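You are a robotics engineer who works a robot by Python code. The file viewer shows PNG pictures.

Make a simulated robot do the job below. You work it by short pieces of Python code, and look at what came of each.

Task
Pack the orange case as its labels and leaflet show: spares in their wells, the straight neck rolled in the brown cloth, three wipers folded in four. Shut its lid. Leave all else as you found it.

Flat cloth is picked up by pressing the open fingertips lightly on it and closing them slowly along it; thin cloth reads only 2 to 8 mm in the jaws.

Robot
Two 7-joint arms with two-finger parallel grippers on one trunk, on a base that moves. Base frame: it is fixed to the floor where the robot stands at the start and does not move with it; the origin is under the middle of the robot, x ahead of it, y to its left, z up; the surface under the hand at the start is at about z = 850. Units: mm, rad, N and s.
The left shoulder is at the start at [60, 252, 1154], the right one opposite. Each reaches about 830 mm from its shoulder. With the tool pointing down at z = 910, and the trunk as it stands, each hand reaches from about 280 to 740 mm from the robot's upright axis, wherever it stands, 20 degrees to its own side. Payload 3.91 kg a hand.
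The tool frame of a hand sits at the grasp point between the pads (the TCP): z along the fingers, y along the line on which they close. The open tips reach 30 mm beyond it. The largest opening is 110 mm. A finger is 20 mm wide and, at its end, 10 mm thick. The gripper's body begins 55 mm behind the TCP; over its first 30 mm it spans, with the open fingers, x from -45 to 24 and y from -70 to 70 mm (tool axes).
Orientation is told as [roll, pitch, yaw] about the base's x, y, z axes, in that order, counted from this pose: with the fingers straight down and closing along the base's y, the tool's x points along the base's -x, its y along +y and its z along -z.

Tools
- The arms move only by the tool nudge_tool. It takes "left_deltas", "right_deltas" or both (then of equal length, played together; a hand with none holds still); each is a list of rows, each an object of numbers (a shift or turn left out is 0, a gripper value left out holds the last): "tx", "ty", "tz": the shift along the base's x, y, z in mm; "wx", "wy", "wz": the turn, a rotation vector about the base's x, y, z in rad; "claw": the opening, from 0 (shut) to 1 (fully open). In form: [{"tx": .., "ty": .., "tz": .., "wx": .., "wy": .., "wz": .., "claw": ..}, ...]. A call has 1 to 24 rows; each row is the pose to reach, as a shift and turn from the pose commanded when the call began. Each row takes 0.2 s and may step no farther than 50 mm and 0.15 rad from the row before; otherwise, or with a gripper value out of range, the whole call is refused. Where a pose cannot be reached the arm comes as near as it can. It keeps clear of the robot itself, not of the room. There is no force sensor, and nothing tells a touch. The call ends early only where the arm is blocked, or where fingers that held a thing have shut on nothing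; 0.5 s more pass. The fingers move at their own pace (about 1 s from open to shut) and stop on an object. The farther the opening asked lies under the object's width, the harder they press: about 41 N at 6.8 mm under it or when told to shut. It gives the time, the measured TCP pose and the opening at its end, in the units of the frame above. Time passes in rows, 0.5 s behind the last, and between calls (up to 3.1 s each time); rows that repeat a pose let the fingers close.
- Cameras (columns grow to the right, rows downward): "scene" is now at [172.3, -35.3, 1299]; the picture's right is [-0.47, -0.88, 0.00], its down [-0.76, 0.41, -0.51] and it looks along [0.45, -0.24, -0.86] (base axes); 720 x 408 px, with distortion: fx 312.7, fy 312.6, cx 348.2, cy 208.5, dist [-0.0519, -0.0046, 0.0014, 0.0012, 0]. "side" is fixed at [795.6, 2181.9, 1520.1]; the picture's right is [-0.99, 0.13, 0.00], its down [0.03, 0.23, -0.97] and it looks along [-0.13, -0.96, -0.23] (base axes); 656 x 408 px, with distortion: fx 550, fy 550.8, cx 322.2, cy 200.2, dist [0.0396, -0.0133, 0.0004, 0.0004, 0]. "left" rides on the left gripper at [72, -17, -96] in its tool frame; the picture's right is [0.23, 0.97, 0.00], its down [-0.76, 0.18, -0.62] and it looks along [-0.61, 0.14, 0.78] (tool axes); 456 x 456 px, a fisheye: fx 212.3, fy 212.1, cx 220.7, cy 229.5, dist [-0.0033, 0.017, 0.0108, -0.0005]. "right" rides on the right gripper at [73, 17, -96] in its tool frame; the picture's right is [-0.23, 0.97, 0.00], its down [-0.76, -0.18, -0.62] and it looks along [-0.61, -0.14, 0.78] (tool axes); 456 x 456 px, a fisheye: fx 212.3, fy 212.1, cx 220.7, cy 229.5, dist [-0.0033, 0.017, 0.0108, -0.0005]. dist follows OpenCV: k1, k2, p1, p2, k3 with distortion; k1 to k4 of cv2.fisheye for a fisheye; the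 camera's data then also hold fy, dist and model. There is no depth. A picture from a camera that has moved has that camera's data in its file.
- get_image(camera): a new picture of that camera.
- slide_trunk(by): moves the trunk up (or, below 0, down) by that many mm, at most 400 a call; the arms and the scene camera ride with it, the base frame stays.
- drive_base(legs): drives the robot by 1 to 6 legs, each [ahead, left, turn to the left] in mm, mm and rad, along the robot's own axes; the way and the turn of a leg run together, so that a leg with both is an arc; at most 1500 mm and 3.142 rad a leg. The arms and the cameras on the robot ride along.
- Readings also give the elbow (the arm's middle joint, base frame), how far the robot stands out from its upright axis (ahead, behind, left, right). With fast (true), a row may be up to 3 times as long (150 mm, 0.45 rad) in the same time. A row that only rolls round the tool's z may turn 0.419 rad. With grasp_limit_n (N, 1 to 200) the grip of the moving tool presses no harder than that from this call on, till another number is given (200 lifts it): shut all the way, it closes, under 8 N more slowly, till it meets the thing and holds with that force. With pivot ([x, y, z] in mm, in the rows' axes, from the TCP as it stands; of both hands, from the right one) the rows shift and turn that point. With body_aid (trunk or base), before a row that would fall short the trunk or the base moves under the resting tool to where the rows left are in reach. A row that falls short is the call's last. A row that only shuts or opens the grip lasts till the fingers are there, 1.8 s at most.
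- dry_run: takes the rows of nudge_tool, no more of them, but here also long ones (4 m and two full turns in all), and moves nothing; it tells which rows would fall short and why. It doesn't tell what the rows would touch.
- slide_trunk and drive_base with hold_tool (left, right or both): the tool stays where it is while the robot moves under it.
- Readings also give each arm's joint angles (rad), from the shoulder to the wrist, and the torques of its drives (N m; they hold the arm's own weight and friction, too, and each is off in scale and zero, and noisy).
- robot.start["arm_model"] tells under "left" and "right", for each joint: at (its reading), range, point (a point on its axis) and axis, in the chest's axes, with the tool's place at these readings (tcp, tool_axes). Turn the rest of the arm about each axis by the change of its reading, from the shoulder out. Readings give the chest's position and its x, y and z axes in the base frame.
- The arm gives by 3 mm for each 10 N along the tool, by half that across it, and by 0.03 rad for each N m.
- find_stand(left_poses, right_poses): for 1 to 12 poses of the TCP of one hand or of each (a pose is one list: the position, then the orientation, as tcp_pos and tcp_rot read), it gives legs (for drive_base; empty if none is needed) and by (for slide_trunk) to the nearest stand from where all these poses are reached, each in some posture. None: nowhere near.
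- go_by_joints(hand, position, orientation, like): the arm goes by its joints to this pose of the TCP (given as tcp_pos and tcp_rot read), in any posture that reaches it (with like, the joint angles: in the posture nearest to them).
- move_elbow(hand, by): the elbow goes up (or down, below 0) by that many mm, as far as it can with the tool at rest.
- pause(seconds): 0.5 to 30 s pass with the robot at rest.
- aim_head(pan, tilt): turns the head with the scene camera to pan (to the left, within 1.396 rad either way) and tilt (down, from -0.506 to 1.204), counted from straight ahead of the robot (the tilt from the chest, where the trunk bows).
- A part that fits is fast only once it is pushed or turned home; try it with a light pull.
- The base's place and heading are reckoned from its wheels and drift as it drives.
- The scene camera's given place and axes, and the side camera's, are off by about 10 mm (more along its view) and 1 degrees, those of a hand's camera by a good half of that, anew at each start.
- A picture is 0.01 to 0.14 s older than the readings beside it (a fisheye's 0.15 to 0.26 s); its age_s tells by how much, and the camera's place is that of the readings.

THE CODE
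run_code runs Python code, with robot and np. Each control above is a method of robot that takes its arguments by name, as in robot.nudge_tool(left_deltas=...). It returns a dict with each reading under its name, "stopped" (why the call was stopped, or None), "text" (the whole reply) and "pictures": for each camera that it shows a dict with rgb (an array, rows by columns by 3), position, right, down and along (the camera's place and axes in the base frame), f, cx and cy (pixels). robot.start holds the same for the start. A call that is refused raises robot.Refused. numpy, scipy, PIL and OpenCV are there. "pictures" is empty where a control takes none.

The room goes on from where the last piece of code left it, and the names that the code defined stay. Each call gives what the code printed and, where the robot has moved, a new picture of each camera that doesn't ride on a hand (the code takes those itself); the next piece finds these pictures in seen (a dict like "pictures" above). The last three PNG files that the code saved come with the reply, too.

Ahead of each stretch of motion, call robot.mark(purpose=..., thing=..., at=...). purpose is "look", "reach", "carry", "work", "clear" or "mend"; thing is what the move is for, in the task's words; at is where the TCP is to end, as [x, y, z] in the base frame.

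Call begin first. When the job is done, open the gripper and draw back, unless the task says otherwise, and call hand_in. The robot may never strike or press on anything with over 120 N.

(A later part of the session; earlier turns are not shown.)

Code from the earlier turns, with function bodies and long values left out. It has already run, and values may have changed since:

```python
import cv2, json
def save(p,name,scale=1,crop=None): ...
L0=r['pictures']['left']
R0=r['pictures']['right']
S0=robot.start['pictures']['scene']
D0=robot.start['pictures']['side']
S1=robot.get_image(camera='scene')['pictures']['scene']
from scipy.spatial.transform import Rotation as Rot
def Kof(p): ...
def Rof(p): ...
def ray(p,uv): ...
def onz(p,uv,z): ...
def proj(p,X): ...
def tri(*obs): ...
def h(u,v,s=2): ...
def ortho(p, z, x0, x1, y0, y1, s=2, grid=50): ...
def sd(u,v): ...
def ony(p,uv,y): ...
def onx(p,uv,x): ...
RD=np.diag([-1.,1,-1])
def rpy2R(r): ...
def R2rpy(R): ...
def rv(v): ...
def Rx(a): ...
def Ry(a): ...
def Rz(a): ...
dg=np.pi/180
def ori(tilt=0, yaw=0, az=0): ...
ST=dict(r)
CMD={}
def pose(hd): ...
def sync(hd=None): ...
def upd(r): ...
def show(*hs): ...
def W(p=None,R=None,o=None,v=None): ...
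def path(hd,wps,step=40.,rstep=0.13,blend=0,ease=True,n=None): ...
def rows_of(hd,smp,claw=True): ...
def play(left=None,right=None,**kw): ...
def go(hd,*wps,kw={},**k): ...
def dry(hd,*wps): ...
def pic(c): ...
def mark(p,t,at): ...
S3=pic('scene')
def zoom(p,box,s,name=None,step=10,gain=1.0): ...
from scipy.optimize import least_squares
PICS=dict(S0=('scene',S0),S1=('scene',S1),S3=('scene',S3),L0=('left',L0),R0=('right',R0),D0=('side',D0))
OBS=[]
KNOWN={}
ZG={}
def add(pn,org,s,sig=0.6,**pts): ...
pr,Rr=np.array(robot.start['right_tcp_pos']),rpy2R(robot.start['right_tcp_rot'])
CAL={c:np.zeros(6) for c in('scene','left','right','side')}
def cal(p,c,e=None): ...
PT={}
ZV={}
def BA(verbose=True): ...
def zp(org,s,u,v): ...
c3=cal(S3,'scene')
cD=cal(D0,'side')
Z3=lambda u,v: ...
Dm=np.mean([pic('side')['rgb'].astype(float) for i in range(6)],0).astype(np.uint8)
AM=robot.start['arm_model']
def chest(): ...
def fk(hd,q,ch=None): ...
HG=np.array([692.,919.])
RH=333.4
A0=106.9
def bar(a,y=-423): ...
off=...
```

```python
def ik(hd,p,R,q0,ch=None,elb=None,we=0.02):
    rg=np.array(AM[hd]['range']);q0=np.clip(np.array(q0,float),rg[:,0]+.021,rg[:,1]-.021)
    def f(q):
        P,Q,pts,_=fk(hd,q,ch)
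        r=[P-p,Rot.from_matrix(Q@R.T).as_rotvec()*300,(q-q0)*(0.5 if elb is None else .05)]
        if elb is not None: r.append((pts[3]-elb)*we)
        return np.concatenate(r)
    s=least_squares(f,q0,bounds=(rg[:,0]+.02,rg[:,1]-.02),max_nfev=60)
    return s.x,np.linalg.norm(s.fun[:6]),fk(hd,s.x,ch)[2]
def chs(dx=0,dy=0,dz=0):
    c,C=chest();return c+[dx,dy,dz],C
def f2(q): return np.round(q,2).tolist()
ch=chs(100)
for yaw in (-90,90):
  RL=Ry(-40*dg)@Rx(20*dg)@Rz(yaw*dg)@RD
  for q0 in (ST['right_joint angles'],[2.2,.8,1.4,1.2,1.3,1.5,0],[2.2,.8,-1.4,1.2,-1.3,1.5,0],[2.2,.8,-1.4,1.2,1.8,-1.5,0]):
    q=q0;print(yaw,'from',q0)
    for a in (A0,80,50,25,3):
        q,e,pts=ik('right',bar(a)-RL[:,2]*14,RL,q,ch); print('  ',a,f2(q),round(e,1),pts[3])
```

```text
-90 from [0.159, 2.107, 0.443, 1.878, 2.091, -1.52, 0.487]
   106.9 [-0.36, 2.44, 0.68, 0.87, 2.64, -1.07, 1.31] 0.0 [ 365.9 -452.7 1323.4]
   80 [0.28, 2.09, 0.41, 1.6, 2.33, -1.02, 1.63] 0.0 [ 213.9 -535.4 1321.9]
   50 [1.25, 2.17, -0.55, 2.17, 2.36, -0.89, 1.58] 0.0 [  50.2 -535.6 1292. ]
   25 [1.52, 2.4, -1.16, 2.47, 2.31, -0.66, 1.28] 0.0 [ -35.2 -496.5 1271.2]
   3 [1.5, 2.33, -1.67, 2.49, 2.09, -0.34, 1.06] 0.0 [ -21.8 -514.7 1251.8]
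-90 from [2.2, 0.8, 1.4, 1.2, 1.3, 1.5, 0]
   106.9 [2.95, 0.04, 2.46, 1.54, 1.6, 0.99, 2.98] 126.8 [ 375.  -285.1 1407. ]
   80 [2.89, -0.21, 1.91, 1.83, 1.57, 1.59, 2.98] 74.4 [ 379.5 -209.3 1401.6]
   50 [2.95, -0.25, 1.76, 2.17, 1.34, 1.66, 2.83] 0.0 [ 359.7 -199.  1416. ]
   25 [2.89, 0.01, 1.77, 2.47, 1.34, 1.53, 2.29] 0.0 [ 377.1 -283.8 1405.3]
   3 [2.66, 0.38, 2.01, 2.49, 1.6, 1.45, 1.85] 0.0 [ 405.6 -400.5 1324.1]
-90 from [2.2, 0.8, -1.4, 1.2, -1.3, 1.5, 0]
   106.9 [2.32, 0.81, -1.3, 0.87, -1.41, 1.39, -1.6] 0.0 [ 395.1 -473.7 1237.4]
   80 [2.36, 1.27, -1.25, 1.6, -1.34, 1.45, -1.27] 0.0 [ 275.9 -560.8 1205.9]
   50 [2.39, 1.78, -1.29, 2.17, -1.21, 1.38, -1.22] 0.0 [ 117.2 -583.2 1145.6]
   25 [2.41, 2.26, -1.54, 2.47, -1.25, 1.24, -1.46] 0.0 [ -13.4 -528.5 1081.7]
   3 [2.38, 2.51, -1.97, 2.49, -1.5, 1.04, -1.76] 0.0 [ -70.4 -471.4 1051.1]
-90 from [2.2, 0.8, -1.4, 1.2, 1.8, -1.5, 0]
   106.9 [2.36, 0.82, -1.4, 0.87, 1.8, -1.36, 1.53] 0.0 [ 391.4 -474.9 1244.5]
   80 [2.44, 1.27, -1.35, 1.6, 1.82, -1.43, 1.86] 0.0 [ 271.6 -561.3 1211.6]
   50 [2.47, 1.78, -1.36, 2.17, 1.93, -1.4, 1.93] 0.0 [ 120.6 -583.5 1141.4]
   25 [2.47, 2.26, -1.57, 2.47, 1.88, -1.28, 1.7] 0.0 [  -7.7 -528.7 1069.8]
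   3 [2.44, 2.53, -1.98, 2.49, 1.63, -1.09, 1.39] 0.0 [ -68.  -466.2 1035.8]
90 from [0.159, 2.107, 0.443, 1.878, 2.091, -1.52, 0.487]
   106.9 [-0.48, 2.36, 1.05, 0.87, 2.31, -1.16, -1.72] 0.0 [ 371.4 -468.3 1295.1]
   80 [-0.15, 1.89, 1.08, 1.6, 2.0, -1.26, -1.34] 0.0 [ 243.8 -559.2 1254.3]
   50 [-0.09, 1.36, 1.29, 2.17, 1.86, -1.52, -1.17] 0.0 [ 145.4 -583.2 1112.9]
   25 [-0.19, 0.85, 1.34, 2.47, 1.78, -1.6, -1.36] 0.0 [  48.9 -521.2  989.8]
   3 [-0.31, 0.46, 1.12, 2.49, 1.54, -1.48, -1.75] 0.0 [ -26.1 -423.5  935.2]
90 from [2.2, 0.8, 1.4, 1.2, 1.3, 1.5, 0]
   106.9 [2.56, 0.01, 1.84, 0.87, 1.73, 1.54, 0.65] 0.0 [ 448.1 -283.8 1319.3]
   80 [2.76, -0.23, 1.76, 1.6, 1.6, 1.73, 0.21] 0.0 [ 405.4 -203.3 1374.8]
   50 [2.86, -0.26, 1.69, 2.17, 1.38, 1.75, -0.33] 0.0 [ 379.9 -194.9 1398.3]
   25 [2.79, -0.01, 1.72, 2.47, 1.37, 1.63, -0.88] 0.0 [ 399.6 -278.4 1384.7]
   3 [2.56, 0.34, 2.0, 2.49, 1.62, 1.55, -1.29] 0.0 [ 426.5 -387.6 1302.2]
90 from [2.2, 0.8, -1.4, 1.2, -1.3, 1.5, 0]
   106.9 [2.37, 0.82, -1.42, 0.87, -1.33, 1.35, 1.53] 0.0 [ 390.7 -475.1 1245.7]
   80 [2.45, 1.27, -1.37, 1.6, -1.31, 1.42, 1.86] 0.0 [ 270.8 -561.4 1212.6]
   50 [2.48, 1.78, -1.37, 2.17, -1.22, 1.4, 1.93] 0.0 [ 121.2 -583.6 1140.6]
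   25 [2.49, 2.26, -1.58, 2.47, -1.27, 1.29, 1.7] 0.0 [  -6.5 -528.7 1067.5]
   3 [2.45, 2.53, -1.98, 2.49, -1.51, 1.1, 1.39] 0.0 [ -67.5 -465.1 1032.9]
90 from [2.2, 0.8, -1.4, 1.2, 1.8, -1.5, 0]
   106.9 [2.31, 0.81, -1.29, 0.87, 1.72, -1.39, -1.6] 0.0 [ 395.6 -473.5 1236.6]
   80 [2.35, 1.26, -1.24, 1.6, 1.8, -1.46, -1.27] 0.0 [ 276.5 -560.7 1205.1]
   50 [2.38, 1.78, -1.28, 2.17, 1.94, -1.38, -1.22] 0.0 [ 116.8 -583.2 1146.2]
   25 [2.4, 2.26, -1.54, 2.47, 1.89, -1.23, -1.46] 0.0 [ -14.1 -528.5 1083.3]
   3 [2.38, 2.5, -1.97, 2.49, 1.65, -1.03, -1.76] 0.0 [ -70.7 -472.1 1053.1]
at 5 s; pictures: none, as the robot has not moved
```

```python
def RLid(a,roll=24):
    t=np.interp(a,[3,A0],[26,42]); return Ry(-t*dg)@Rx(roll*dg)@Rz(-90*dg)@RD
q=[2.36,0.82,-1.4,0.87,1.8,-1.36,1.53]
for a in (A0,80,50,25,3):
    R=RLid(a);q,e,pts=ik('right',bar(a)-R[:,2]*14,R,q,ch); print('  ',a,f2(q),round(e,1),pts[3])
R=RLid(A0);Ppre=bar(A0)-R[:,2]*100
qp,e,pts=ik('right',Ppre,R,[2.4,1.1,-1.4,1.5,1.8,-1.4,1.6],ch);print(Ppre,f2(qp),e)
qa=np.array(ST['right_joint angles'])
for t in np.linspace(0,1,9):
    P,Q,pts,_=fk('right',qa+(qp-qa)*t,ch);print(P,Q[:,2].round(2).tolist(),pts[3],pts[5])
```

```text
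106.9 [2.33, 0.84, -1.36, 0.86, 1.86, -1.34, 1.48] 0.0 [ 390.  -479.1 1237.4]
   80 [2.41, 1.26, -1.32, 1.54, 1.9, -1.46, 1.82] 0.0 [ 277.2 -559.4 1211.1]
   50 [2.42, 1.72, -1.33, 2.08, 2.02, -1.48, 1.92] 0.0 [ 136.8 -585.2 1151.4]
   25 [2.4, 2.13, -1.53, 2.37, 1.98, -1.39, 1.75] 0.0 [  19.2 -549.9 1098.1]
   3 [2.32, 2.31, -1.9, 2.42, 1.75, -1.19, 1.55] 0.0 [ -30.4 -517.4 1082.5]
[ 727.8 -463.7 1305.9] [2.47, 0.91, -1.36, 0.87, 1.86, -1.49, 1.48] 0.0022556533841358705
[ 520.2 -410.5 1129.9] [0.0, -0.0, -1.0] [ 235.8 -531.4 1320.1] [ 519.7 -410.  1319.8]
[ 519.7 -487.4 1153.5] [0.17, 0.11, -0.98] [ 187.9 -557.7 1285.2] [ 487.8 -508.7 1339.5]
[ 519.3 -545.5 1152.6] [0.31, 0.23, -0.92] [ 165.6 -575.5 1236.7] [ 460.3 -588.6 1327.9]
[ 534.1 -577.8 1137. ] [0.42, 0.34, -0.84] [ 171.9 -584.  1188. ] [ 454.8 -641.5 1297.4]
[ 568.9 -582.7 1123.6] [0.48, 0.43, -0.76] [ 203.2 -583.2 1152.3] [ 477.4 -664.2 1268.7]
[ 618.  -564.3 1128. ] [0.51, 0.5, -0.7] [ 250.4 -573.2 1139.7] [ 521.  -658.7 1261.3]
[ 669.2 -531.4 1159.3] [0.52, 0.52, -0.67] [ 301.1 -554.6 1155.2] [ 569.7 -630.8 1287. ]
[ 709.4 -494.5 1219.4] [0.55, 0.5, -0.67] [ 341.8 -528.6 1197.6] [ 605.1 -588.8 1347.1]
[ 727.8 -463.7 1305.9] [0.61, 0.41, -0.68] [ 361.2 -496.3 1260. ] [ 611.7 -540.9 1434.8]
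at 5 s; pictures: none, as the robot has not moved
```

```python
Ppre=np.array([660,-475,1305.])
mark('reach','lid handle of the orange case',Ppre)
r=upd(robot.drive_base(legs=[[100,0,0]]));sync();print(r['stopped'],r['robot x, y, heading'],r['chest position'])
R1=pic('right');S4=pic('scene')
R=RLid(A0)
qp,e,pts=ik('right',Ppre,R,[2.45,1.15,-1.4,1.3,1.85,-1.5,1.6]);print(f2(qp),e)
if not r['stopped']:
    r=upd(robot.go_by_joints(hand='right',position=Ppre.tolist(),orientation=R2rpy(R).tolist(),like=qp.tolist()));sync();show('right')
R2=pic('right');save(R2,'r.png',2);save(R1,'a.png',2)
```

```text
None [98.8, 5.3, 0.007] [143.0, 0.2, 1161.7]
[2.5, 1.13, -1.35, 1.2, 1.9, -1.51, 1.61] 0.00022129229705612327
right pos [660.2, -475.0, 1305.1] rot [0.778, 0.306, -1.283] open 110.0 elb [253.0, -515.1, 1337.2] 
   q [0.103, 2.189, 0.501, 1.201, 2.578, -1.169, 1.339] tq [10.53, 11.76, 7.54, -3.26, 0.28, 0.68, -0.11] 
   cmd [ 660.2 -475.  1305.1]
t 8.9 stopped None base [99.1, 5.3, 0.007] chest [142.9, 0.2, 1161.0]
at 9 s; pictures: scene, side, r.png, a.png
```

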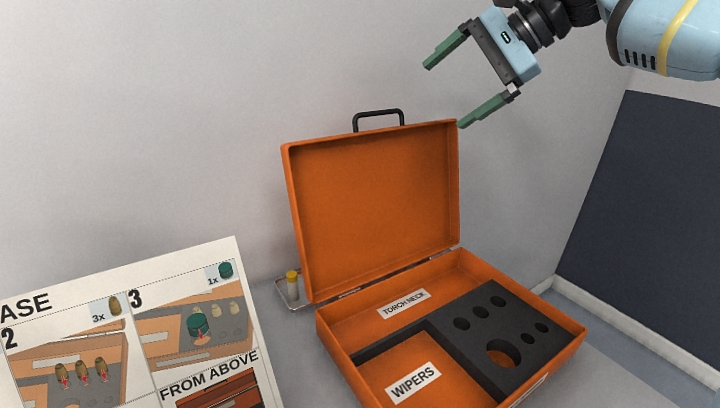

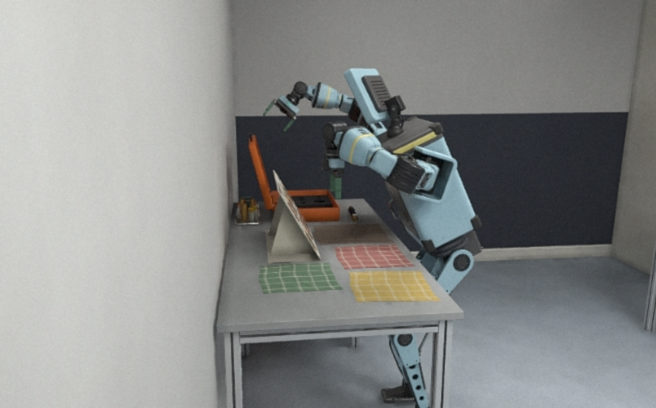

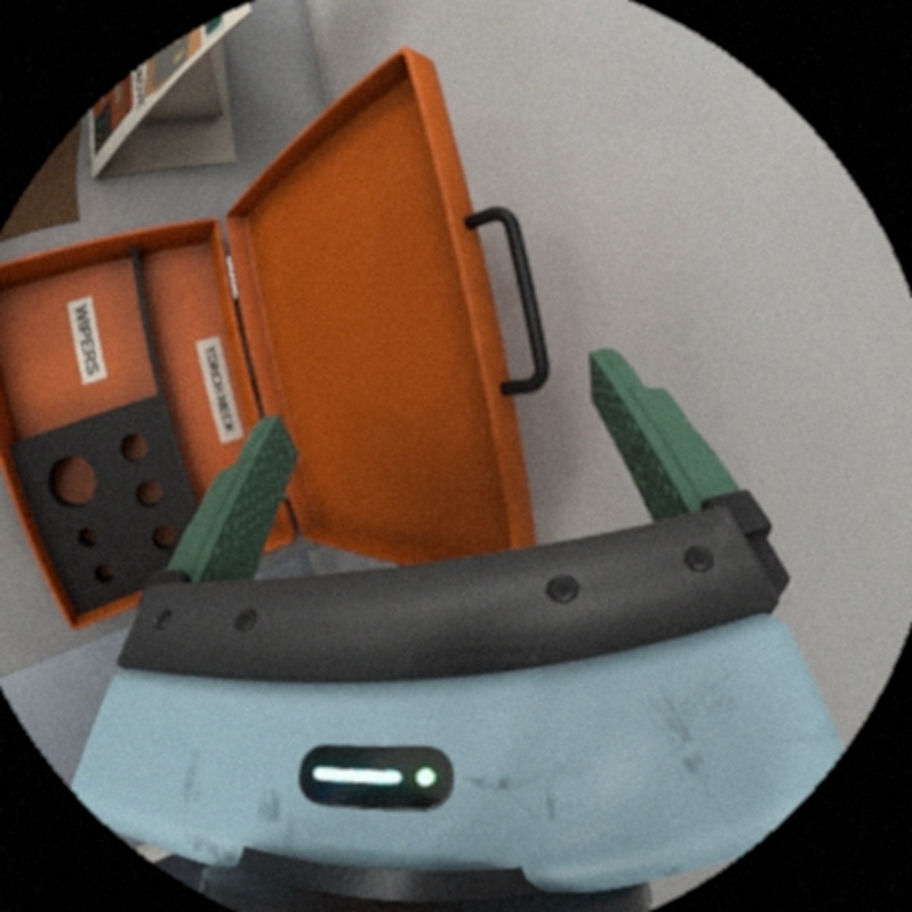

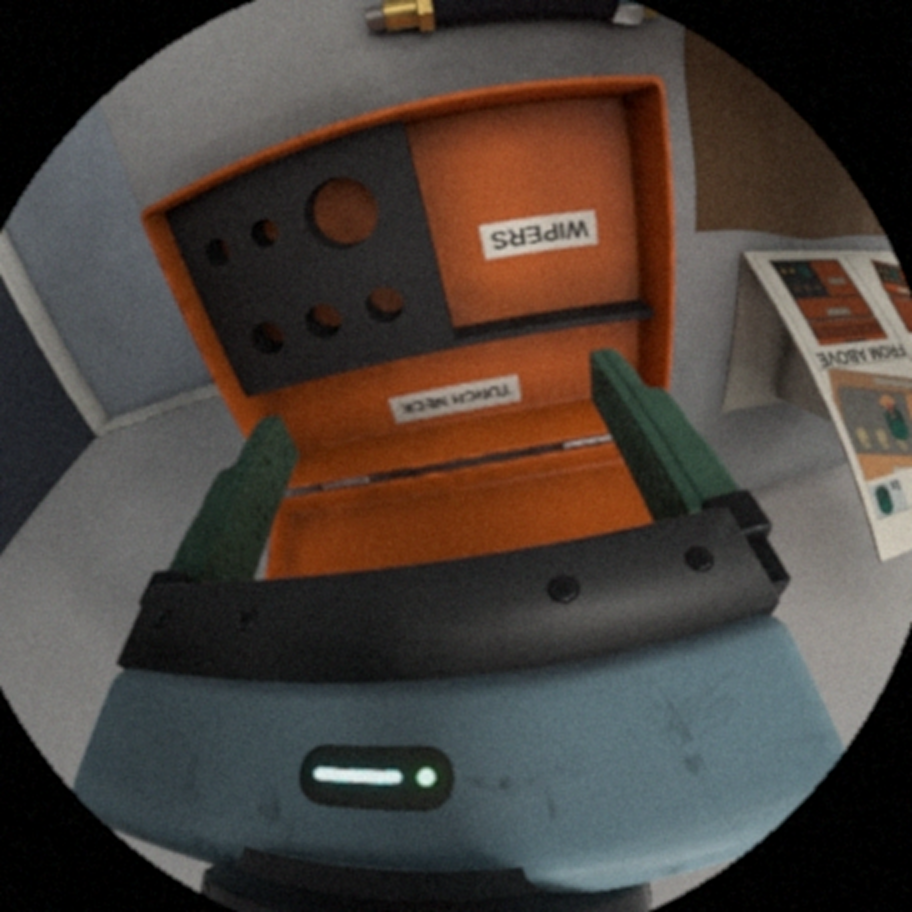

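```python
def avg(c,n=4):
    ps=[pic(c) for i in range(n)];p=dict(ps[-1]);p['rgb']=np.mean([q['rgb'].astype(float) for q in ps],0).round().astype(np.uint8);return p
R2=avg('right');S5=avg('scene')
zoom(R2,(0,10,300,320),4,'a.png',gain=1.4)
zoom(S5,(260,30,600,408),3,'b.png',gain=1.3)
zoom(R1,(60,20,390,260),4,'c.png',gain=1.4)
```

```text
at 9 s; pictures: a.png, b.png, c.png
```

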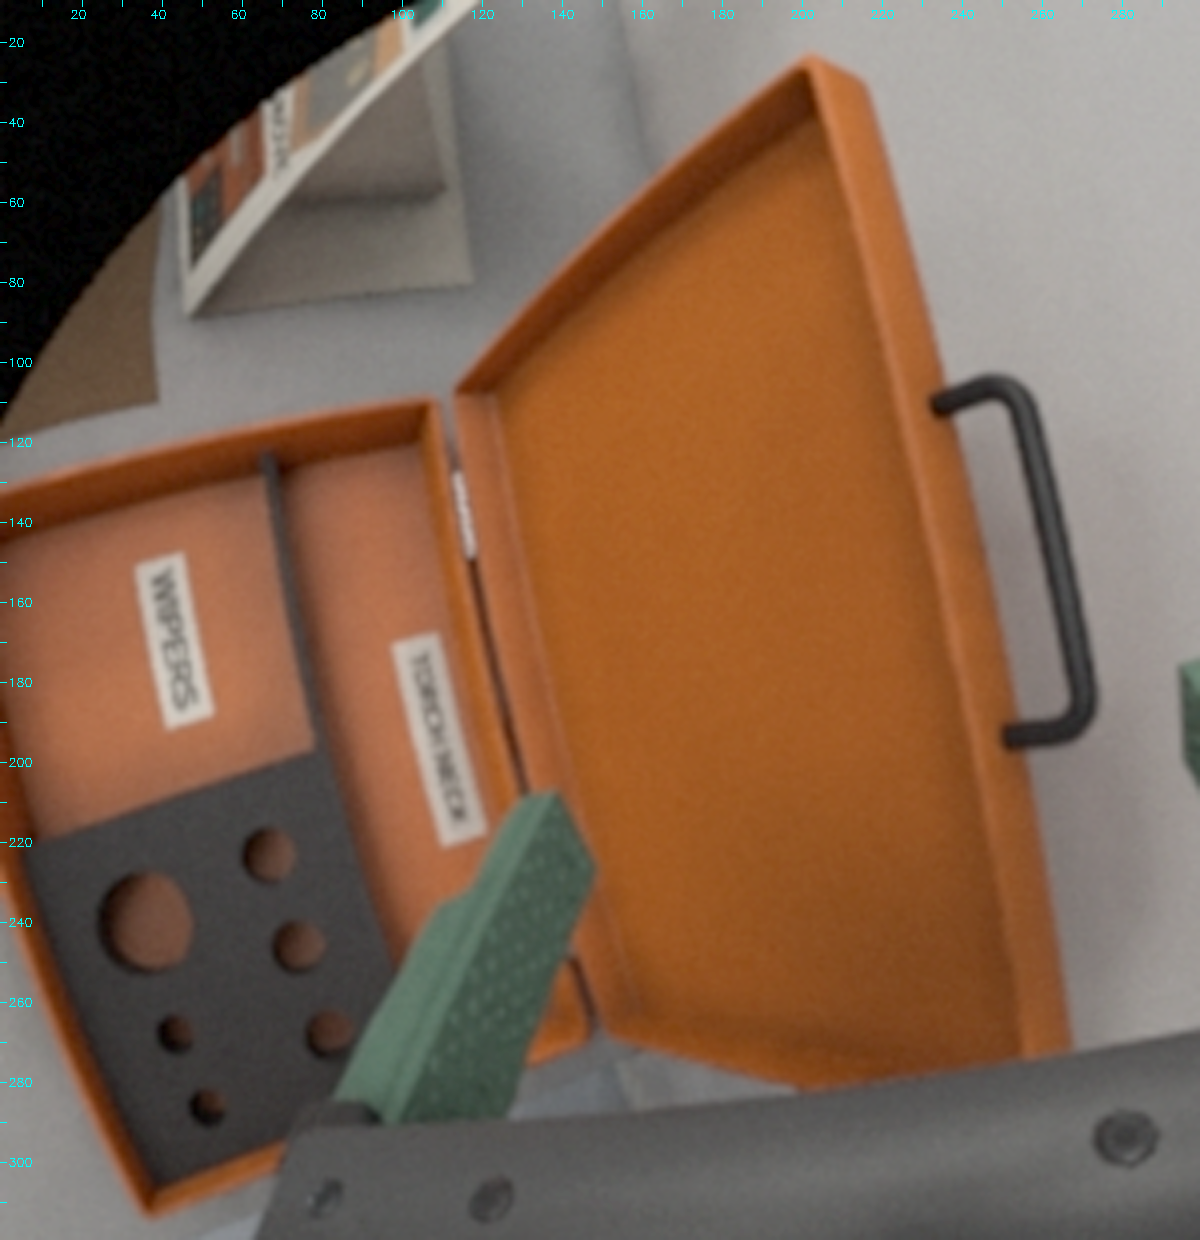

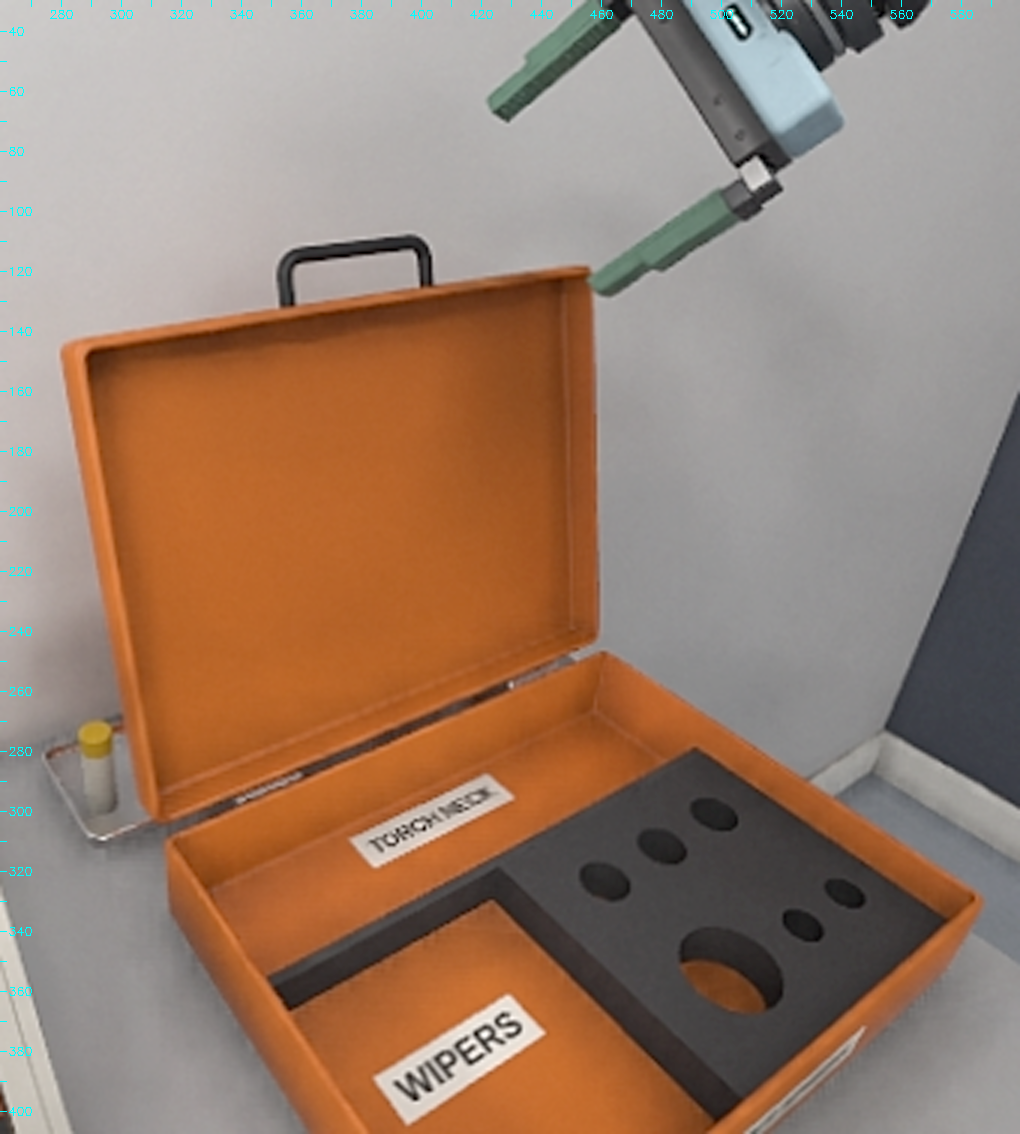

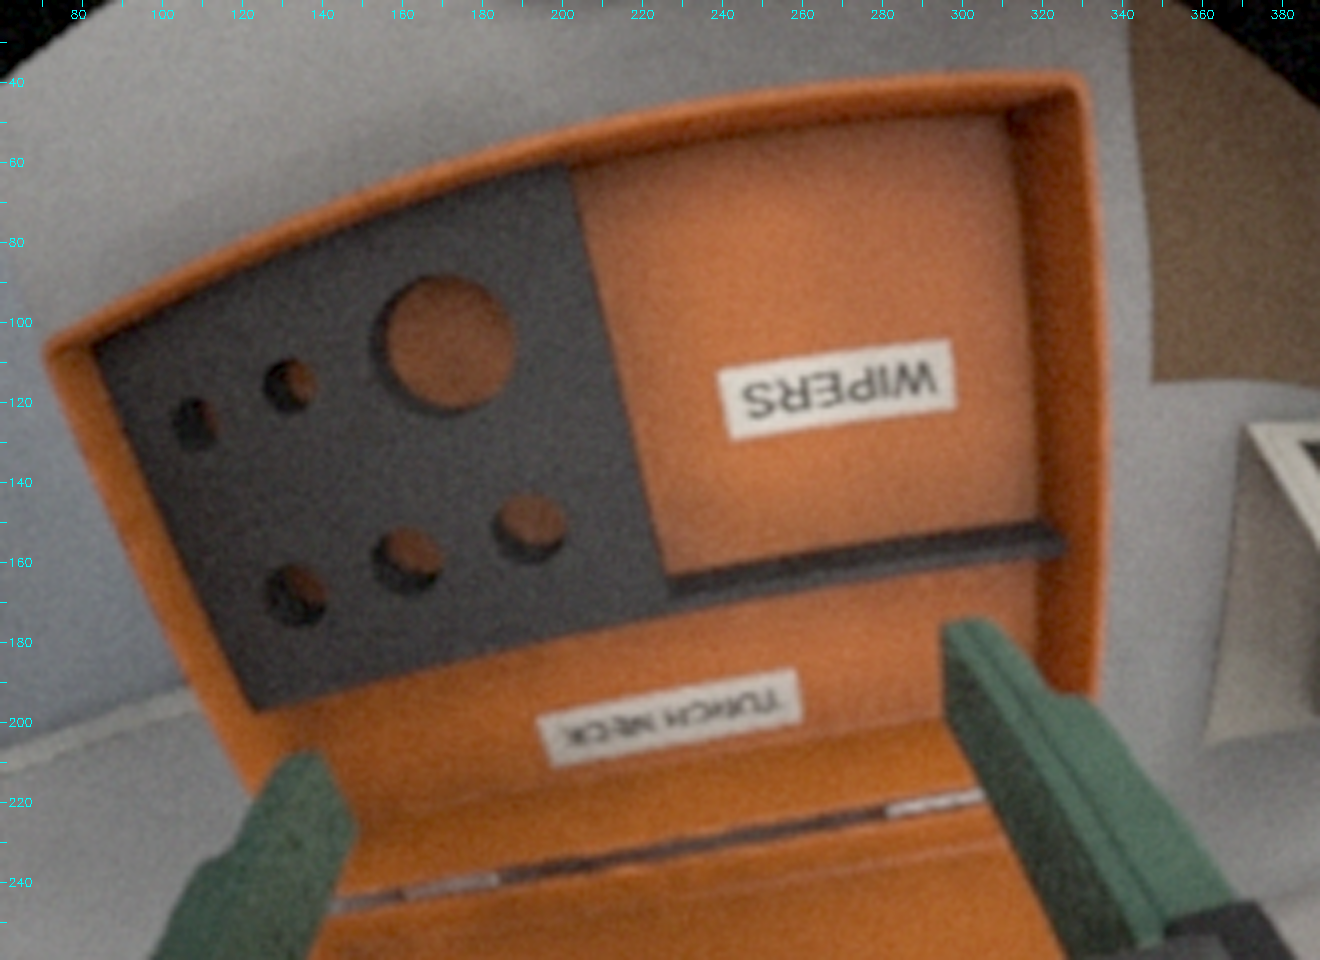

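```python
STAND={n:0 for n in PICS};CUR=1;SOFF={0:np.zeros(3),1:np.zeros(3)}
def reg(n,c,p): PICS[n]=(c,p);STAND[n]=CUR
def stf(p,s):
    q=dict(p);R=Rz(s[2]);q['position']=R@p['position']+[s[0],s[1],0]
    for k in('right','down','along'): q[k]=R@p[k]
    return q
from scipy.sparse import lil_matrix
PE={}
def BA(verbose=True,pts=None):
    names=sorted({o[1] for o in OBS if o[1] not in KNOWN});cams=list(CAL);gs=sorted(set(ZG.values()));pn=list(PICS);sts=sorted(set(STAND.values()))
    for k in names:
        if k not in PT:
            ob=[(cal(PICS[o[0]][1],PICS[o[0]][0]),o[2]) for o in OBS if o[1]==k]
            PT[k]=tri(*ob)[0] if len(ob)>1 else onz(*ob[0],860)
    x0=np.r_[np.concatenate([CAL[c] for c in cams]),np.concatenate([PE.get(n,np.zeros(6)) for n in pn]),np.concatenate([SOFF.get(s,np.zeros(3)) for s in sts]),[ZV.get(g,870) for g in gs],np.concatenate([PT[k] for k in names])]
    o1=24;o2=o1+6*len(pn);o3=o2+3*len(sts);o4=o3+len(gs)
    idx={k:i for i,k in enumerate(names)}
    byp={n:([o for o in OBS if o[0]==n and o[1] in idx],[o for o in OBS if o[0]==n and o[1] in KNOWN]) for n in pn}
    def f(x,det=False):
        E=x[:24].reshape(4,6);E2=x[o1:o2].reshape(-1,6);S=x[o2:o3].reshape(-1,3);Z=x[o3:o4];X=x[o4:].reshape(-1,3);res=[];D={}
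        for j,n in enumerate(pn):
            c,p=PICS[n];ob,kn=byp[n];D[n]={}
            if ob:
                pc=stf(cal(p,c,E[cams.index(c)]+E2[j]),S[sts.index(STAND[n])])
                u=proj(pc,X[[idx[o[1]] for o in ob]])-np.array([o[2] for o in ob])
                if det: D[n].update({o[1]:np.round(e,1).tolist() for o,e in zip(ob,u) if np.linalg.norm(e)>1.3})
                res.append((u/np.array([[o[3]] for o in ob])).ravel())
            if kn:
                pc=cal(p,c,E[cams.index(c)]+(E2[j] if c=='scene' else 0))
                u=proj(pc,np.array([KNOWN[o[1]][0] for o in kn]))-np.array([o[2] for o in kn])
                if det: D[n].update({o[1]:np.round(e,1).tolist() for o,e in zip(kn,u)})
                res.append((u/np.array([[o[3]*1.5] for o in kn])).ravel())
        if det: return {k:v for k,v in D.items() if v}
        for i,c in enumerate(cams):
            s=1 if c in('scene','side') else .55
            res.append(E[i]/(s*np.array([6,6,9,.011,.011,.011])))
        for j,n in enumerate(pn):
            s=1 if PICS[n][0] in('left','right') else .5
            res.append(E2[j]/(s*np.array([1.5,1.5,1.5,.004,.004,.004])))
        for i,s in enumerate(sts): res.append(S[i]/np.array([8,8,.01])*(1000 if s==CUR else 1))
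        res.append([(X[idx[k],2]-Z[gs.index(g)])/.7 for k,g in ZG.items() if k in idx])
        return np.concatenate(res)
    for s in sts:
        if s==CUR: x0[o2+3*sts.index(s):][:3]=0
    so=least_squares(f,x0,loss='soft_l1',f_scale=2,x_scale='jac',max_nfev=25);x=so.x
    for i,c in enumerate(cams): CAL[c]=x[6*i:6*i+6]
    for j,n in enumerate(pn): PE[n]=x[o1+6*j:][:6]
    for i,s in enumerate(sts): SOFF[s]=x[o2+3*i:][:3]
    for i,g in enumerate(gs): ZV[g]=float(x[o3+i])
    for k in names: PT[k]=x[o4+3*idx[k]:][:3]
    if verbose:
        print('cost',so.cost,f(x,True))
        for c in cams: print(c,CAL[c][:3],CAL[c][3:]/dg)
        print({s:(v*[1,1,1/dg]).round(2).tolist() for s,v in SOFF.items()})
        print({k:round(v,1) for k,v in ZV.items()}); print({k:np.round(PT[k],1).tolist() for k in (pts or names)})
def PC(n): return stf(cal(PICS[n][1],PICS[n][0],CAL[PICS[n][0]]+PE.get(n,0)),SOFF[STAND[n]])
reg('R1','right',R1);reg('R2','right',R2);reg('S5','scene',S5)
add('R2',(0,10),4,wFL=(184,551),wNL=(135,565),wFR=(214,716),wNR=(168,730),tFL=(439,632),tNL=(390,644),tFR=(488,835),tNR=(444,847),
    n1=(268,855),n2=(297,945),n3=(329,1032),big=(146,923),v1=(175,1033),v2=(208,1107),bFR=(159,402),lBR=(188,318))
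add('R2',(0,10),4,1.0,cNR=(148,1217),cFL=(438,397),hL=(1012,376),hR=(1092,733),lidTL=(812,54))
add('S5',(260,30),3,wFL=(374,1078),wFR=(511,994),wNR=(545,1033),wNL=(409,1125),tFL=(350,839),tFR=(488,773),tNR=(515,795),tNL=(374,867),
    n1=(605,882),n2=(662,846),n3=(714,814),big=(731,969),v1=(803,925),v2=(845,893),fi=(499,868),fb=(494,900),vial=(95,730))
add('S5',(260,30),3,1.0,cNR=(983,901),cFL=(166,842),cFR=(604,650),hL=(285,257),hR=(424,240),lidTL=(85,346))
add('S3',(250,90),4,1.0,hL=(317,67),hR=(491,48),lidTL=(74,168))
add('R1',(60,20),4,wNL=(949,339),wFL=(956,408),wFR=(730,441),wNR=(718,371),tNL=(796,668),tFL=(804,723),tFR=(552,768),tNR=(536,717),
    n1=(529,529),n2=(407,561),n3=(295,596),big=(442,347),v1=(289,385),v2=(196,424),bFR=(1151,381),lBR=(1247,422))
add('R1',(60,20),4,1.0,cNL=(1084,76),cNR=(42,352))
BA()
c2=PC('R2');Z2=lambda u,v: zp((0,10),4,u,v)
print('hinge',onz(c2,Z2(458,474),920),onz(c2,Z2(470,557),920),tri((c2,Z2(470,557)),(PC('R1'),zp((60,20),4,888,812)),(PC('S5'),zp((260,30),3,301,776))))
print('handle roots',ony(c2,Z2(940,405),PT['hL'][1]),ony(c2,Z2(1010,738),PT['hR'][1]))
```

```text
cost 54.928328034574925 {'S0': {'f1': [-0.3, -0.6], 'f2': [0.1, 0.0], 'f3': [-0.3, -0.7], 'f4': [-0.1, -0.5]}, 'S1': {'wFL': [-1.9, -0.1], 'wNL': [1.2, -0.7]}, 'S3': {'f1': [-0.1, -0.2], 'f2': [0.2, 0.1], 'f3': [-0.1, -0.6], 'f4': [0.2, -0.1]}, 'L0': {'gNL': [1.7, -0.3], 'yFR': [-0.2, 1.4], 'yFL': [-1.6, 0.1]}, 'R0': {'cFR': [-1.6, -1.2], 'f5': [-1.1, -1.4], 'f6': [-0.3, 2.1], 'f4': [-0.2, -1.8], 'f3': [1.2, 0.3]}, 'D0': {'rFR': [-1.7, -0.3]}}
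scene [  0.2 -14.    2.3] [ 0.   0.1 -0.7]
left [-1.6  3.8 10.7] [-0.3 -0.4  0.3]
right [ 1.8 -1.8 -0.3] [-0.1  0.4 -0.2]
side [ 4.3 -0.1 -2.5] [ 0.  -0.2 -0.4]
{0: [-0.71, -1.55, 0.24], 1: [0.0, 0.0, -0.0]}
{'floor': 860.0, 'foam': 891.0, 'rim': 916.3, 'table': 854.0}
{'bFL': [526.8, 114.9, 854.0], 'bFR': [524.8, -166.9, 854.0], 'big': [458.4, -470.9, 890.7], 'cFL': [690.9, -226.0, 916.3], 'cFR': [694.0, -623.0, 916.5], 'cNL': [396.2, -225.8, 916.4], 'cNR': [396.3, -620.7, 916.2], 'fb': [585.8, -410.4, 859.8], 'fi': [584.4, -409.1, 890.9], 'gNL': [511.0, 576.0, 853.7], 'gNR': [521.1, 328.1, 853.9], 'hL': [789.8, -367.0, 1238.2], 'hR': [793.2, -478.3, 1238.0], 'lBL': [547.3, 306.0, 857.1], 'lBR': [546.7, -113.4, 857.8], 'lidTL': [767.4, -227.9, 1209.9], 'n1': [541.3, -458.6, 890.9], 'n2': [541.2, -513.1, 891.1], 'n3': [541.3, -568.2, 891.3], 'rFL': [474.3, 401.5, 853.9], 'rFR': [479.8, 153.8, 854.0], 'rNL': [223.1, 396.3, 854.1], 'tFL': [676.9, -358.9, 860.1], 'tFR': [676.6, -490.0, 860.0], 'tNL': [646.1, -358.3, 860.1], 'tNR': [646.5, -489.0, 860.0], 'v1': [453.7, -535.1, 891.3], 'v2': [453.7, -581.5, 891.1], 'vial': [798.5, -224.6, 926.8], 'wFL': [528.8, -270.2, 860.2], 'wFR': [528.9, -370.6, 859.9], 'wNL': [498.0, -269.7, 859.8], 'wNR': [498.6, -370.0, 859.8], 'yFL': [483.5, 680.8, 854.1], 'yFR': [468.1, 433.3, 854.1], 'yNR': [216.9, 449.0, 854.0]}
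hinge [ 695.5 -278.4  920. ] [ 693.8 -329.4  920. ] (array([ 694.8, -329.1,  919.3]), array([0.9, 1.2, 0.7]))
handle roots [ 784.8 -367.  1210.9] [ 791.9 -478.3 1203.5]
at 9 s; pictures: none, as the robot has not moved
```

```python
HG=np.array([695.,919.]);RH=333.3;A0=106.8
R=RLid(A0);B=bar(A0)
mark('reach','lid handle of the orange case',B-R[:,2]*15)
go('right',W(B-R[:,2]*70,R,26),W(B-R[:,2]*42,R,24,v=20))
show('right')
R3=avg('right');S6=avg('scene')
def draw(p,Xs,col=(0,255,0),s=1,im=None):
    im=p['rgb'].copy() if im is None else im
    for X in Xs:
        u=proj(p,X);cv2.circle(im,(int(round(u[0])),int(round(u[1]))),1,col,-1)
    return im
zoom(draw(cal(R3,'right'),[bar(A0,y) for y in range(-470,-370,10)]),(100,40,350,330),4,'a.png',gain=1.4)
zoom(draw(PC('S5')|{'rgb':S6['rgb']},[bar(A0,y) for y in range(-470,-370,20)]),(320,40,480,160),6,'b.png',gain=1.3)
```

```text
NOTE ["right joints allow a turn about the tool's z of: [1.745, -4.363]"]
right pos [765.8, -440.0, 1266.2] rot [0.775, 0.311, -1.278] open 25.0 elb [358.9, -476.0, 1301.1] 
   q [-0.424, 2.33, 0.983, 0.853, 2.445, -1.182, 1.326] tq [15.45, 8.17, 6.79, -2.71, 0.5, 0.44, -0.09] 
   cmd [ 765.7 -440.1 1266.6]
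t 10.6 stopped None base [99.2, 5.3, 0.007] chest [142.8, 0.3, 1161.9]
at 11 s; pictures: scene, side, a.png, b.png
```

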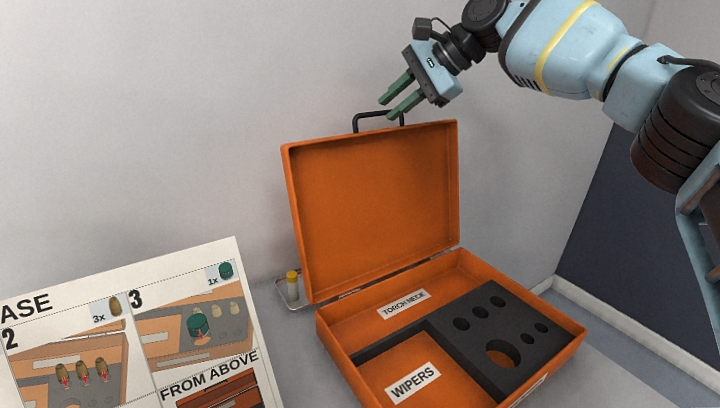

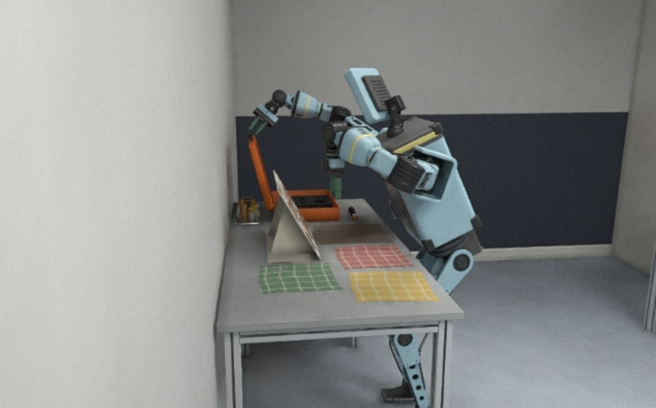

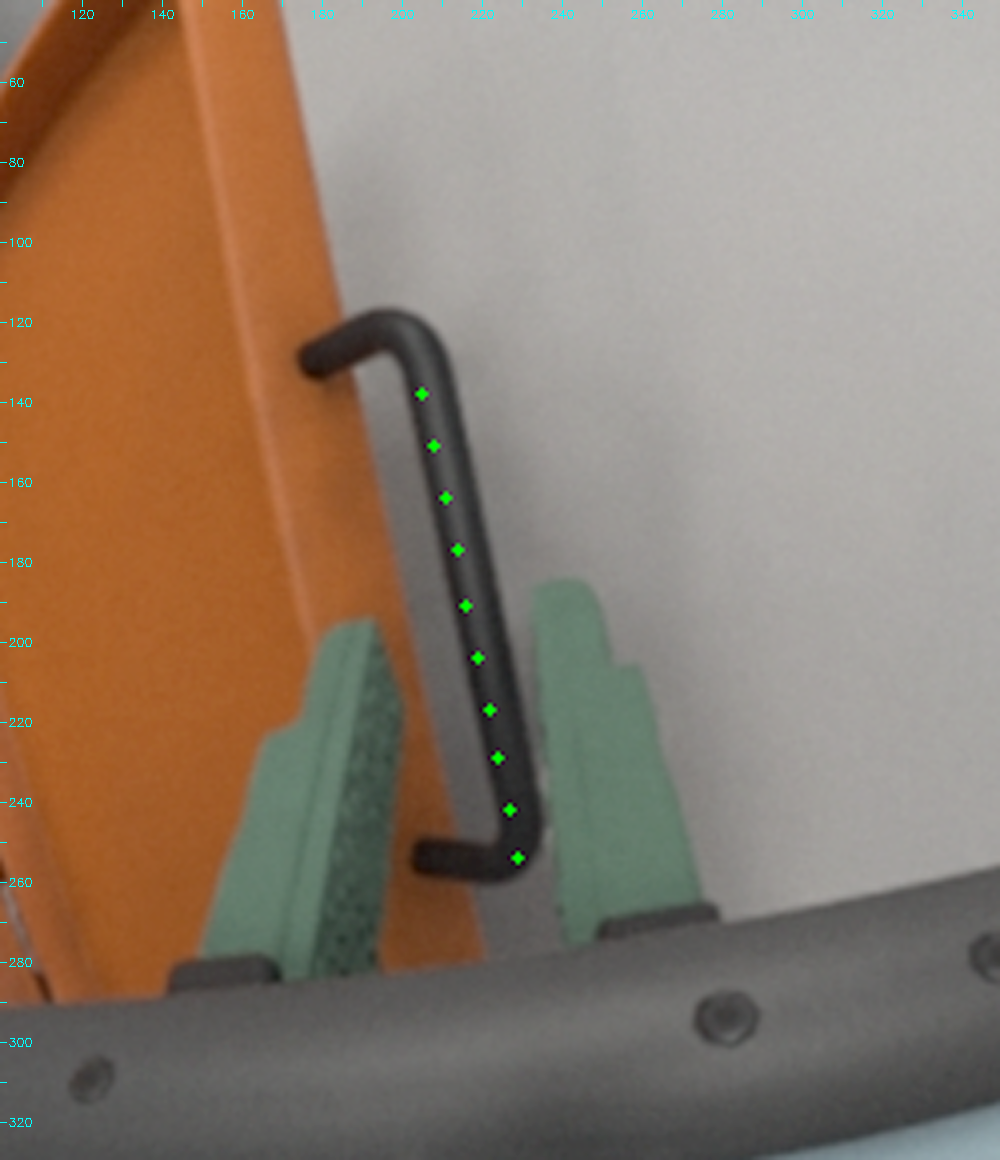

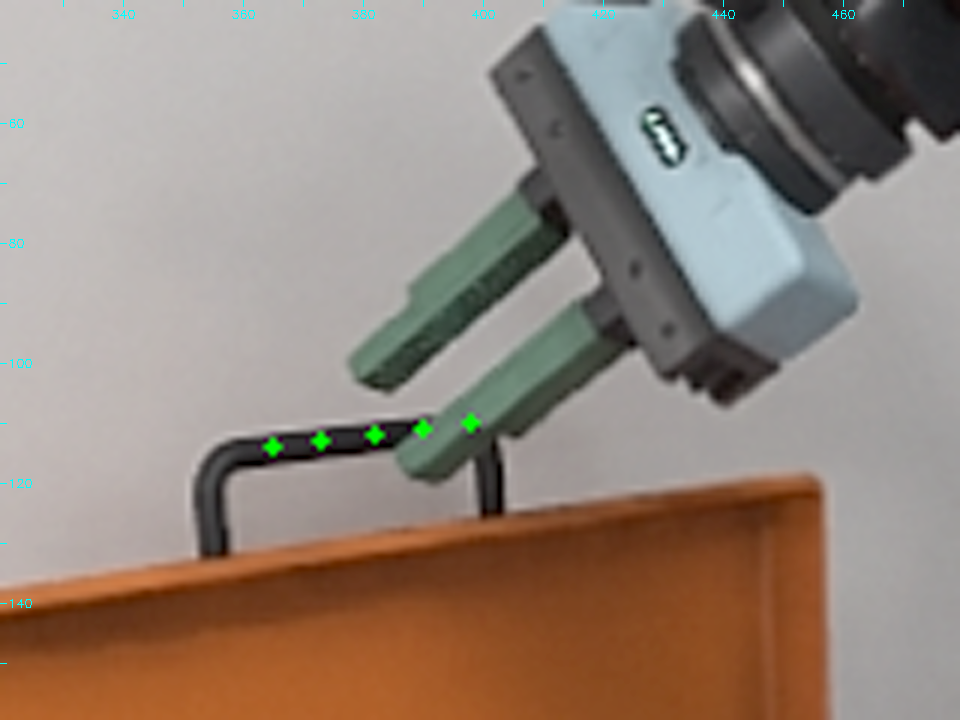

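```python
go('right',W(B-R[:,2]*16,R,v=14))
def grip(hd,o,lim=None,n=1):
    p,R,_=CMD[hd];kw={} if lim is None else dict(grasp_limit_n=lim)
    return play(**{hd:[(p,R,o)]*n},**kw)
grip('right',0,15)
show('right')
def arc(a0,a1,n,roll=24,d=16,y=-423):
    w=np.ones(n);w[0]=w[-1]=.5
    return [(bar(a,y)-RLid(a,roll)[:,2]*d,RLid(a,roll),0) for a in a0+(a1-a0)*np.cumsum(w)/w.sum()]
mark('work','lid of the orange case',bar(65))
play(right=arc(A0,65,9));show('right')
R4=avg('right',2);save(R4,'r.png',2)
```

```text
NOTE ["right joints allow a turn about the tool's z of: [1.745, -4.363]"]
NOTE ["right joints allow a turn about the tool's z of: [1.745, -4.363]"]
right pos [781.5, -430.1, 1250.3] rot [0.782, 0.31, -1.278] open 9.8 elb [370.9, -470.1, 1295.0] 
   q [-0.475, 2.356, 0.991, 0.836, 2.459, -1.138, 1.318] tq [13.94, 6.46, 6.05, -1.26, 0.35, -0.29, -0.17] 
   cmd [ 781.6 -429.5 1248.9]
t 13.0 stopped None base [99.2, 5.2, 0.007] chest [142.7, 0.2, 1161.9]
NOTE ["right joints allow a turn about the tool's z of: [1.047, -4.887]"]
right pos [545.1, -432.4, 1232.4] rot [0.67, 0.328, -1.32] open 9.8 elb [193.0, -579.8, 1208.0] 
   q [0.234, 1.686, 0.808, 1.824, 2.032, -1.395, 1.861] tq [6.74, 14.19, 8.0, 0.84, 1.45, 0.87, 0.08] 
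   cmd [ 545.6 -429.5 1233. ]
t 15.3 stopped None base [99.2, 5.3, 0.007] chest [142.6, -0.8, 1161.8]
at 15 s; pictures: scene, side, r.png
```

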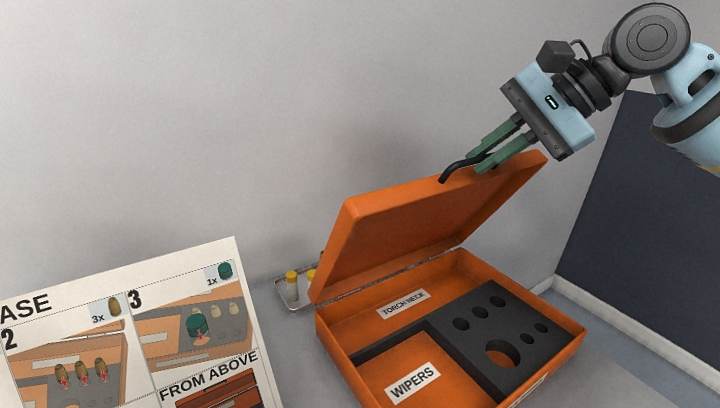

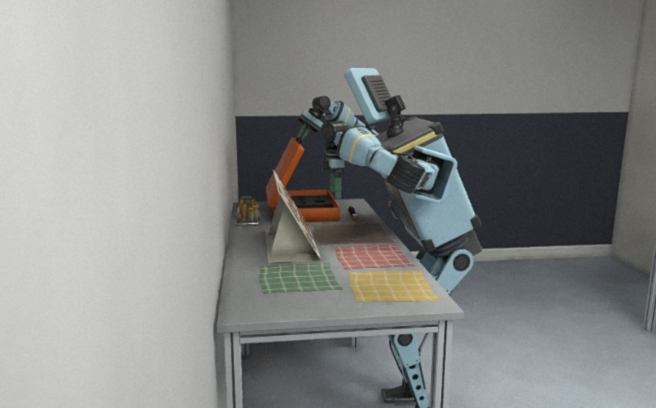

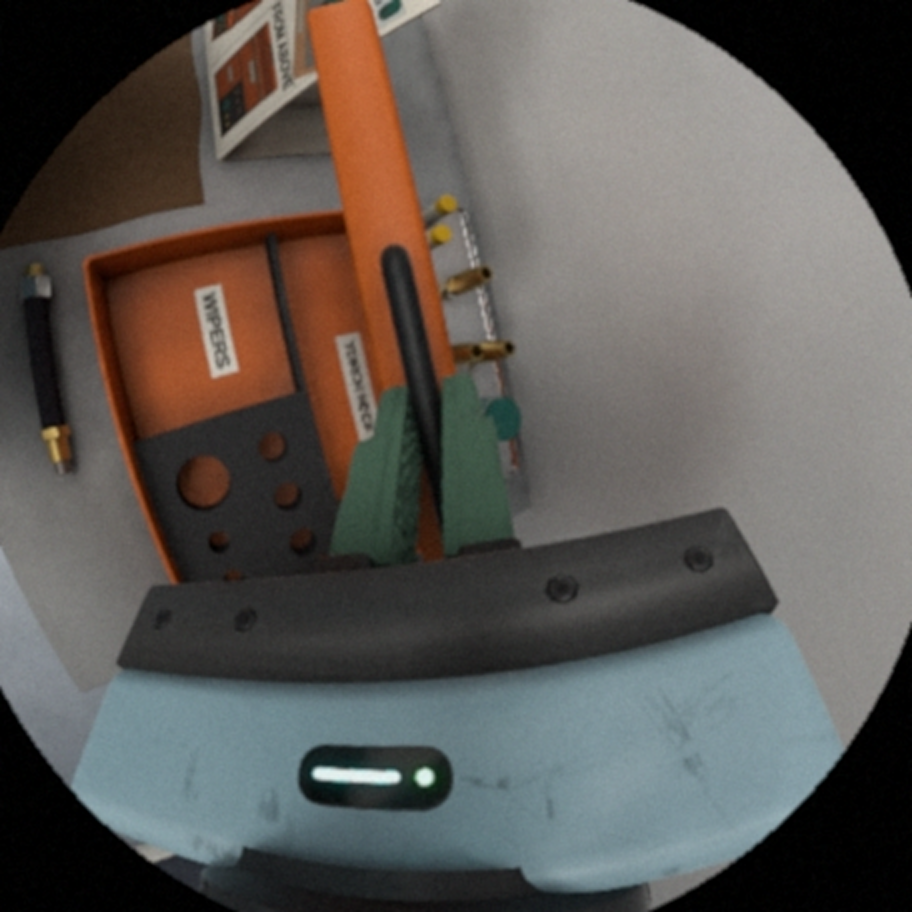

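```python
S7=avg('scene',2)
sm=arc(65,11,11)
print(robot.dry_run(right_deltas=rows_of('right',sm))['text'])
mark('work','lid of the orange case',sm[-1][0])
play(right=sm);show('right')
R5=avg('right',2);save(R5,'r.png',2)
```

```text
every row is in reach
NOTE ["right joints allow a turn about the tool's z of: [1.222, -4.712]"]
right pos [362.1, -431.8, 994.1] rot [0.518, 0.356, -1.365] open 9.8 elb [35.9, -496.1, 964.1] 
   q [-0.194, 0.74, 1.164, 2.423, 1.7, -1.726, 1.695] tq [-1.82, 8.66, 4.47, 4.3, 2.19, 0.5, 0.16] 
   cmd [ 361.1 -429.5  995.6]
t 17.9 stopped None base [99.2, 5.3, 0.007] chest [142.7, -0.9, 1162.3]
at 18 s; pictures: scene, side, r.png
```

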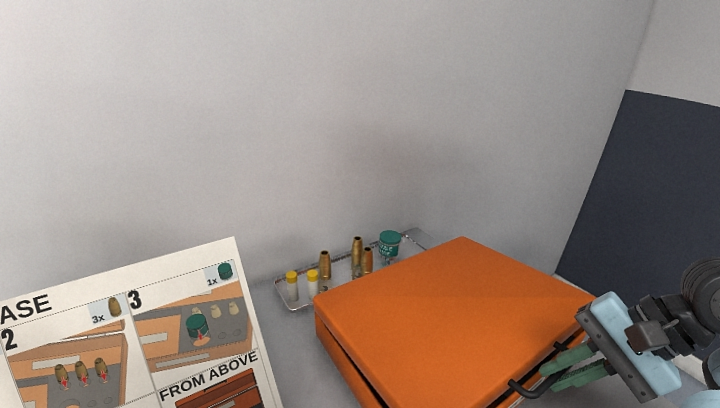

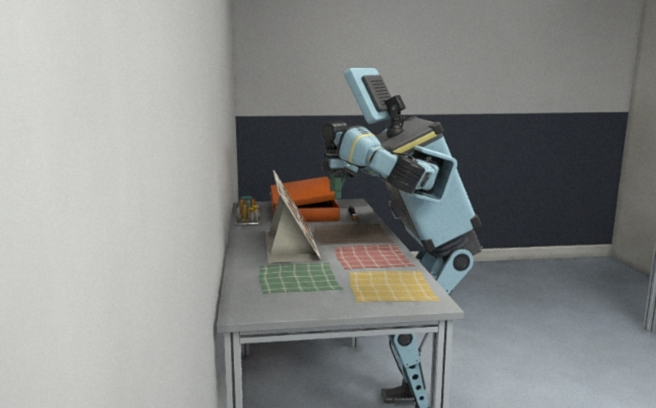

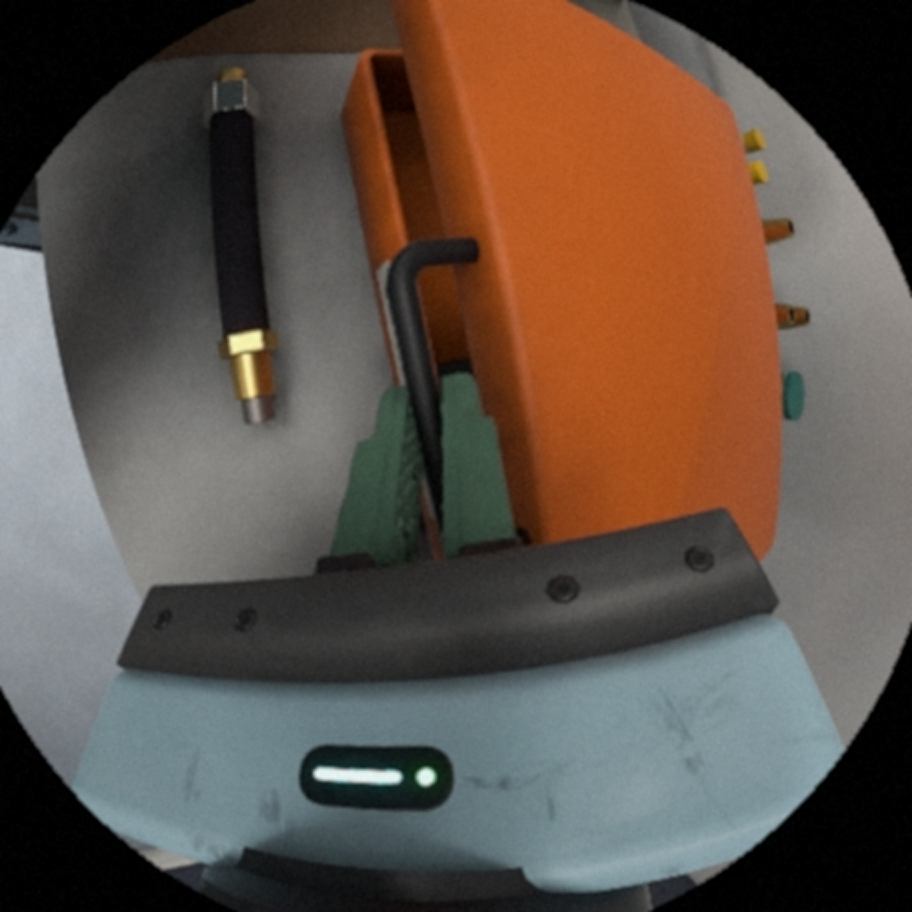

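```python
mark('clear','lid handle of the orange case',CMD['right'][0])
grip('right',18);show('right')
R6=avg('right',2)
save(np.hstack([zoom(R5,(150,90,290,300),4,gain=1.4),zoom(R6,(150,90,290,300),4,gain=1.4)]),'a.png')
```

```text
NOTE ["right joints allow a turn about the tool's z of: [1.222, -4.712]"]
right pos [360.5, -428.7, 995.0] rot [0.515, 0.368, -1.363] open 17.9 elb [35.2, -496.1, 964.0] 
   q [-0.195, 0.738, 1.166, 2.424, 1.712, -1.728, 1.702] tq [-0.79, 9.05, 6.39, 1.37, 0.17, 0.92, -0.02] 
   cmd [ 361.1 -429.5  995.6]
t 18.5 stopped None base [99.1, 5.4, 0.007] chest [142.5, 0.2, 1162.5]
at 19 s; pictures: scene, side, a.png
```

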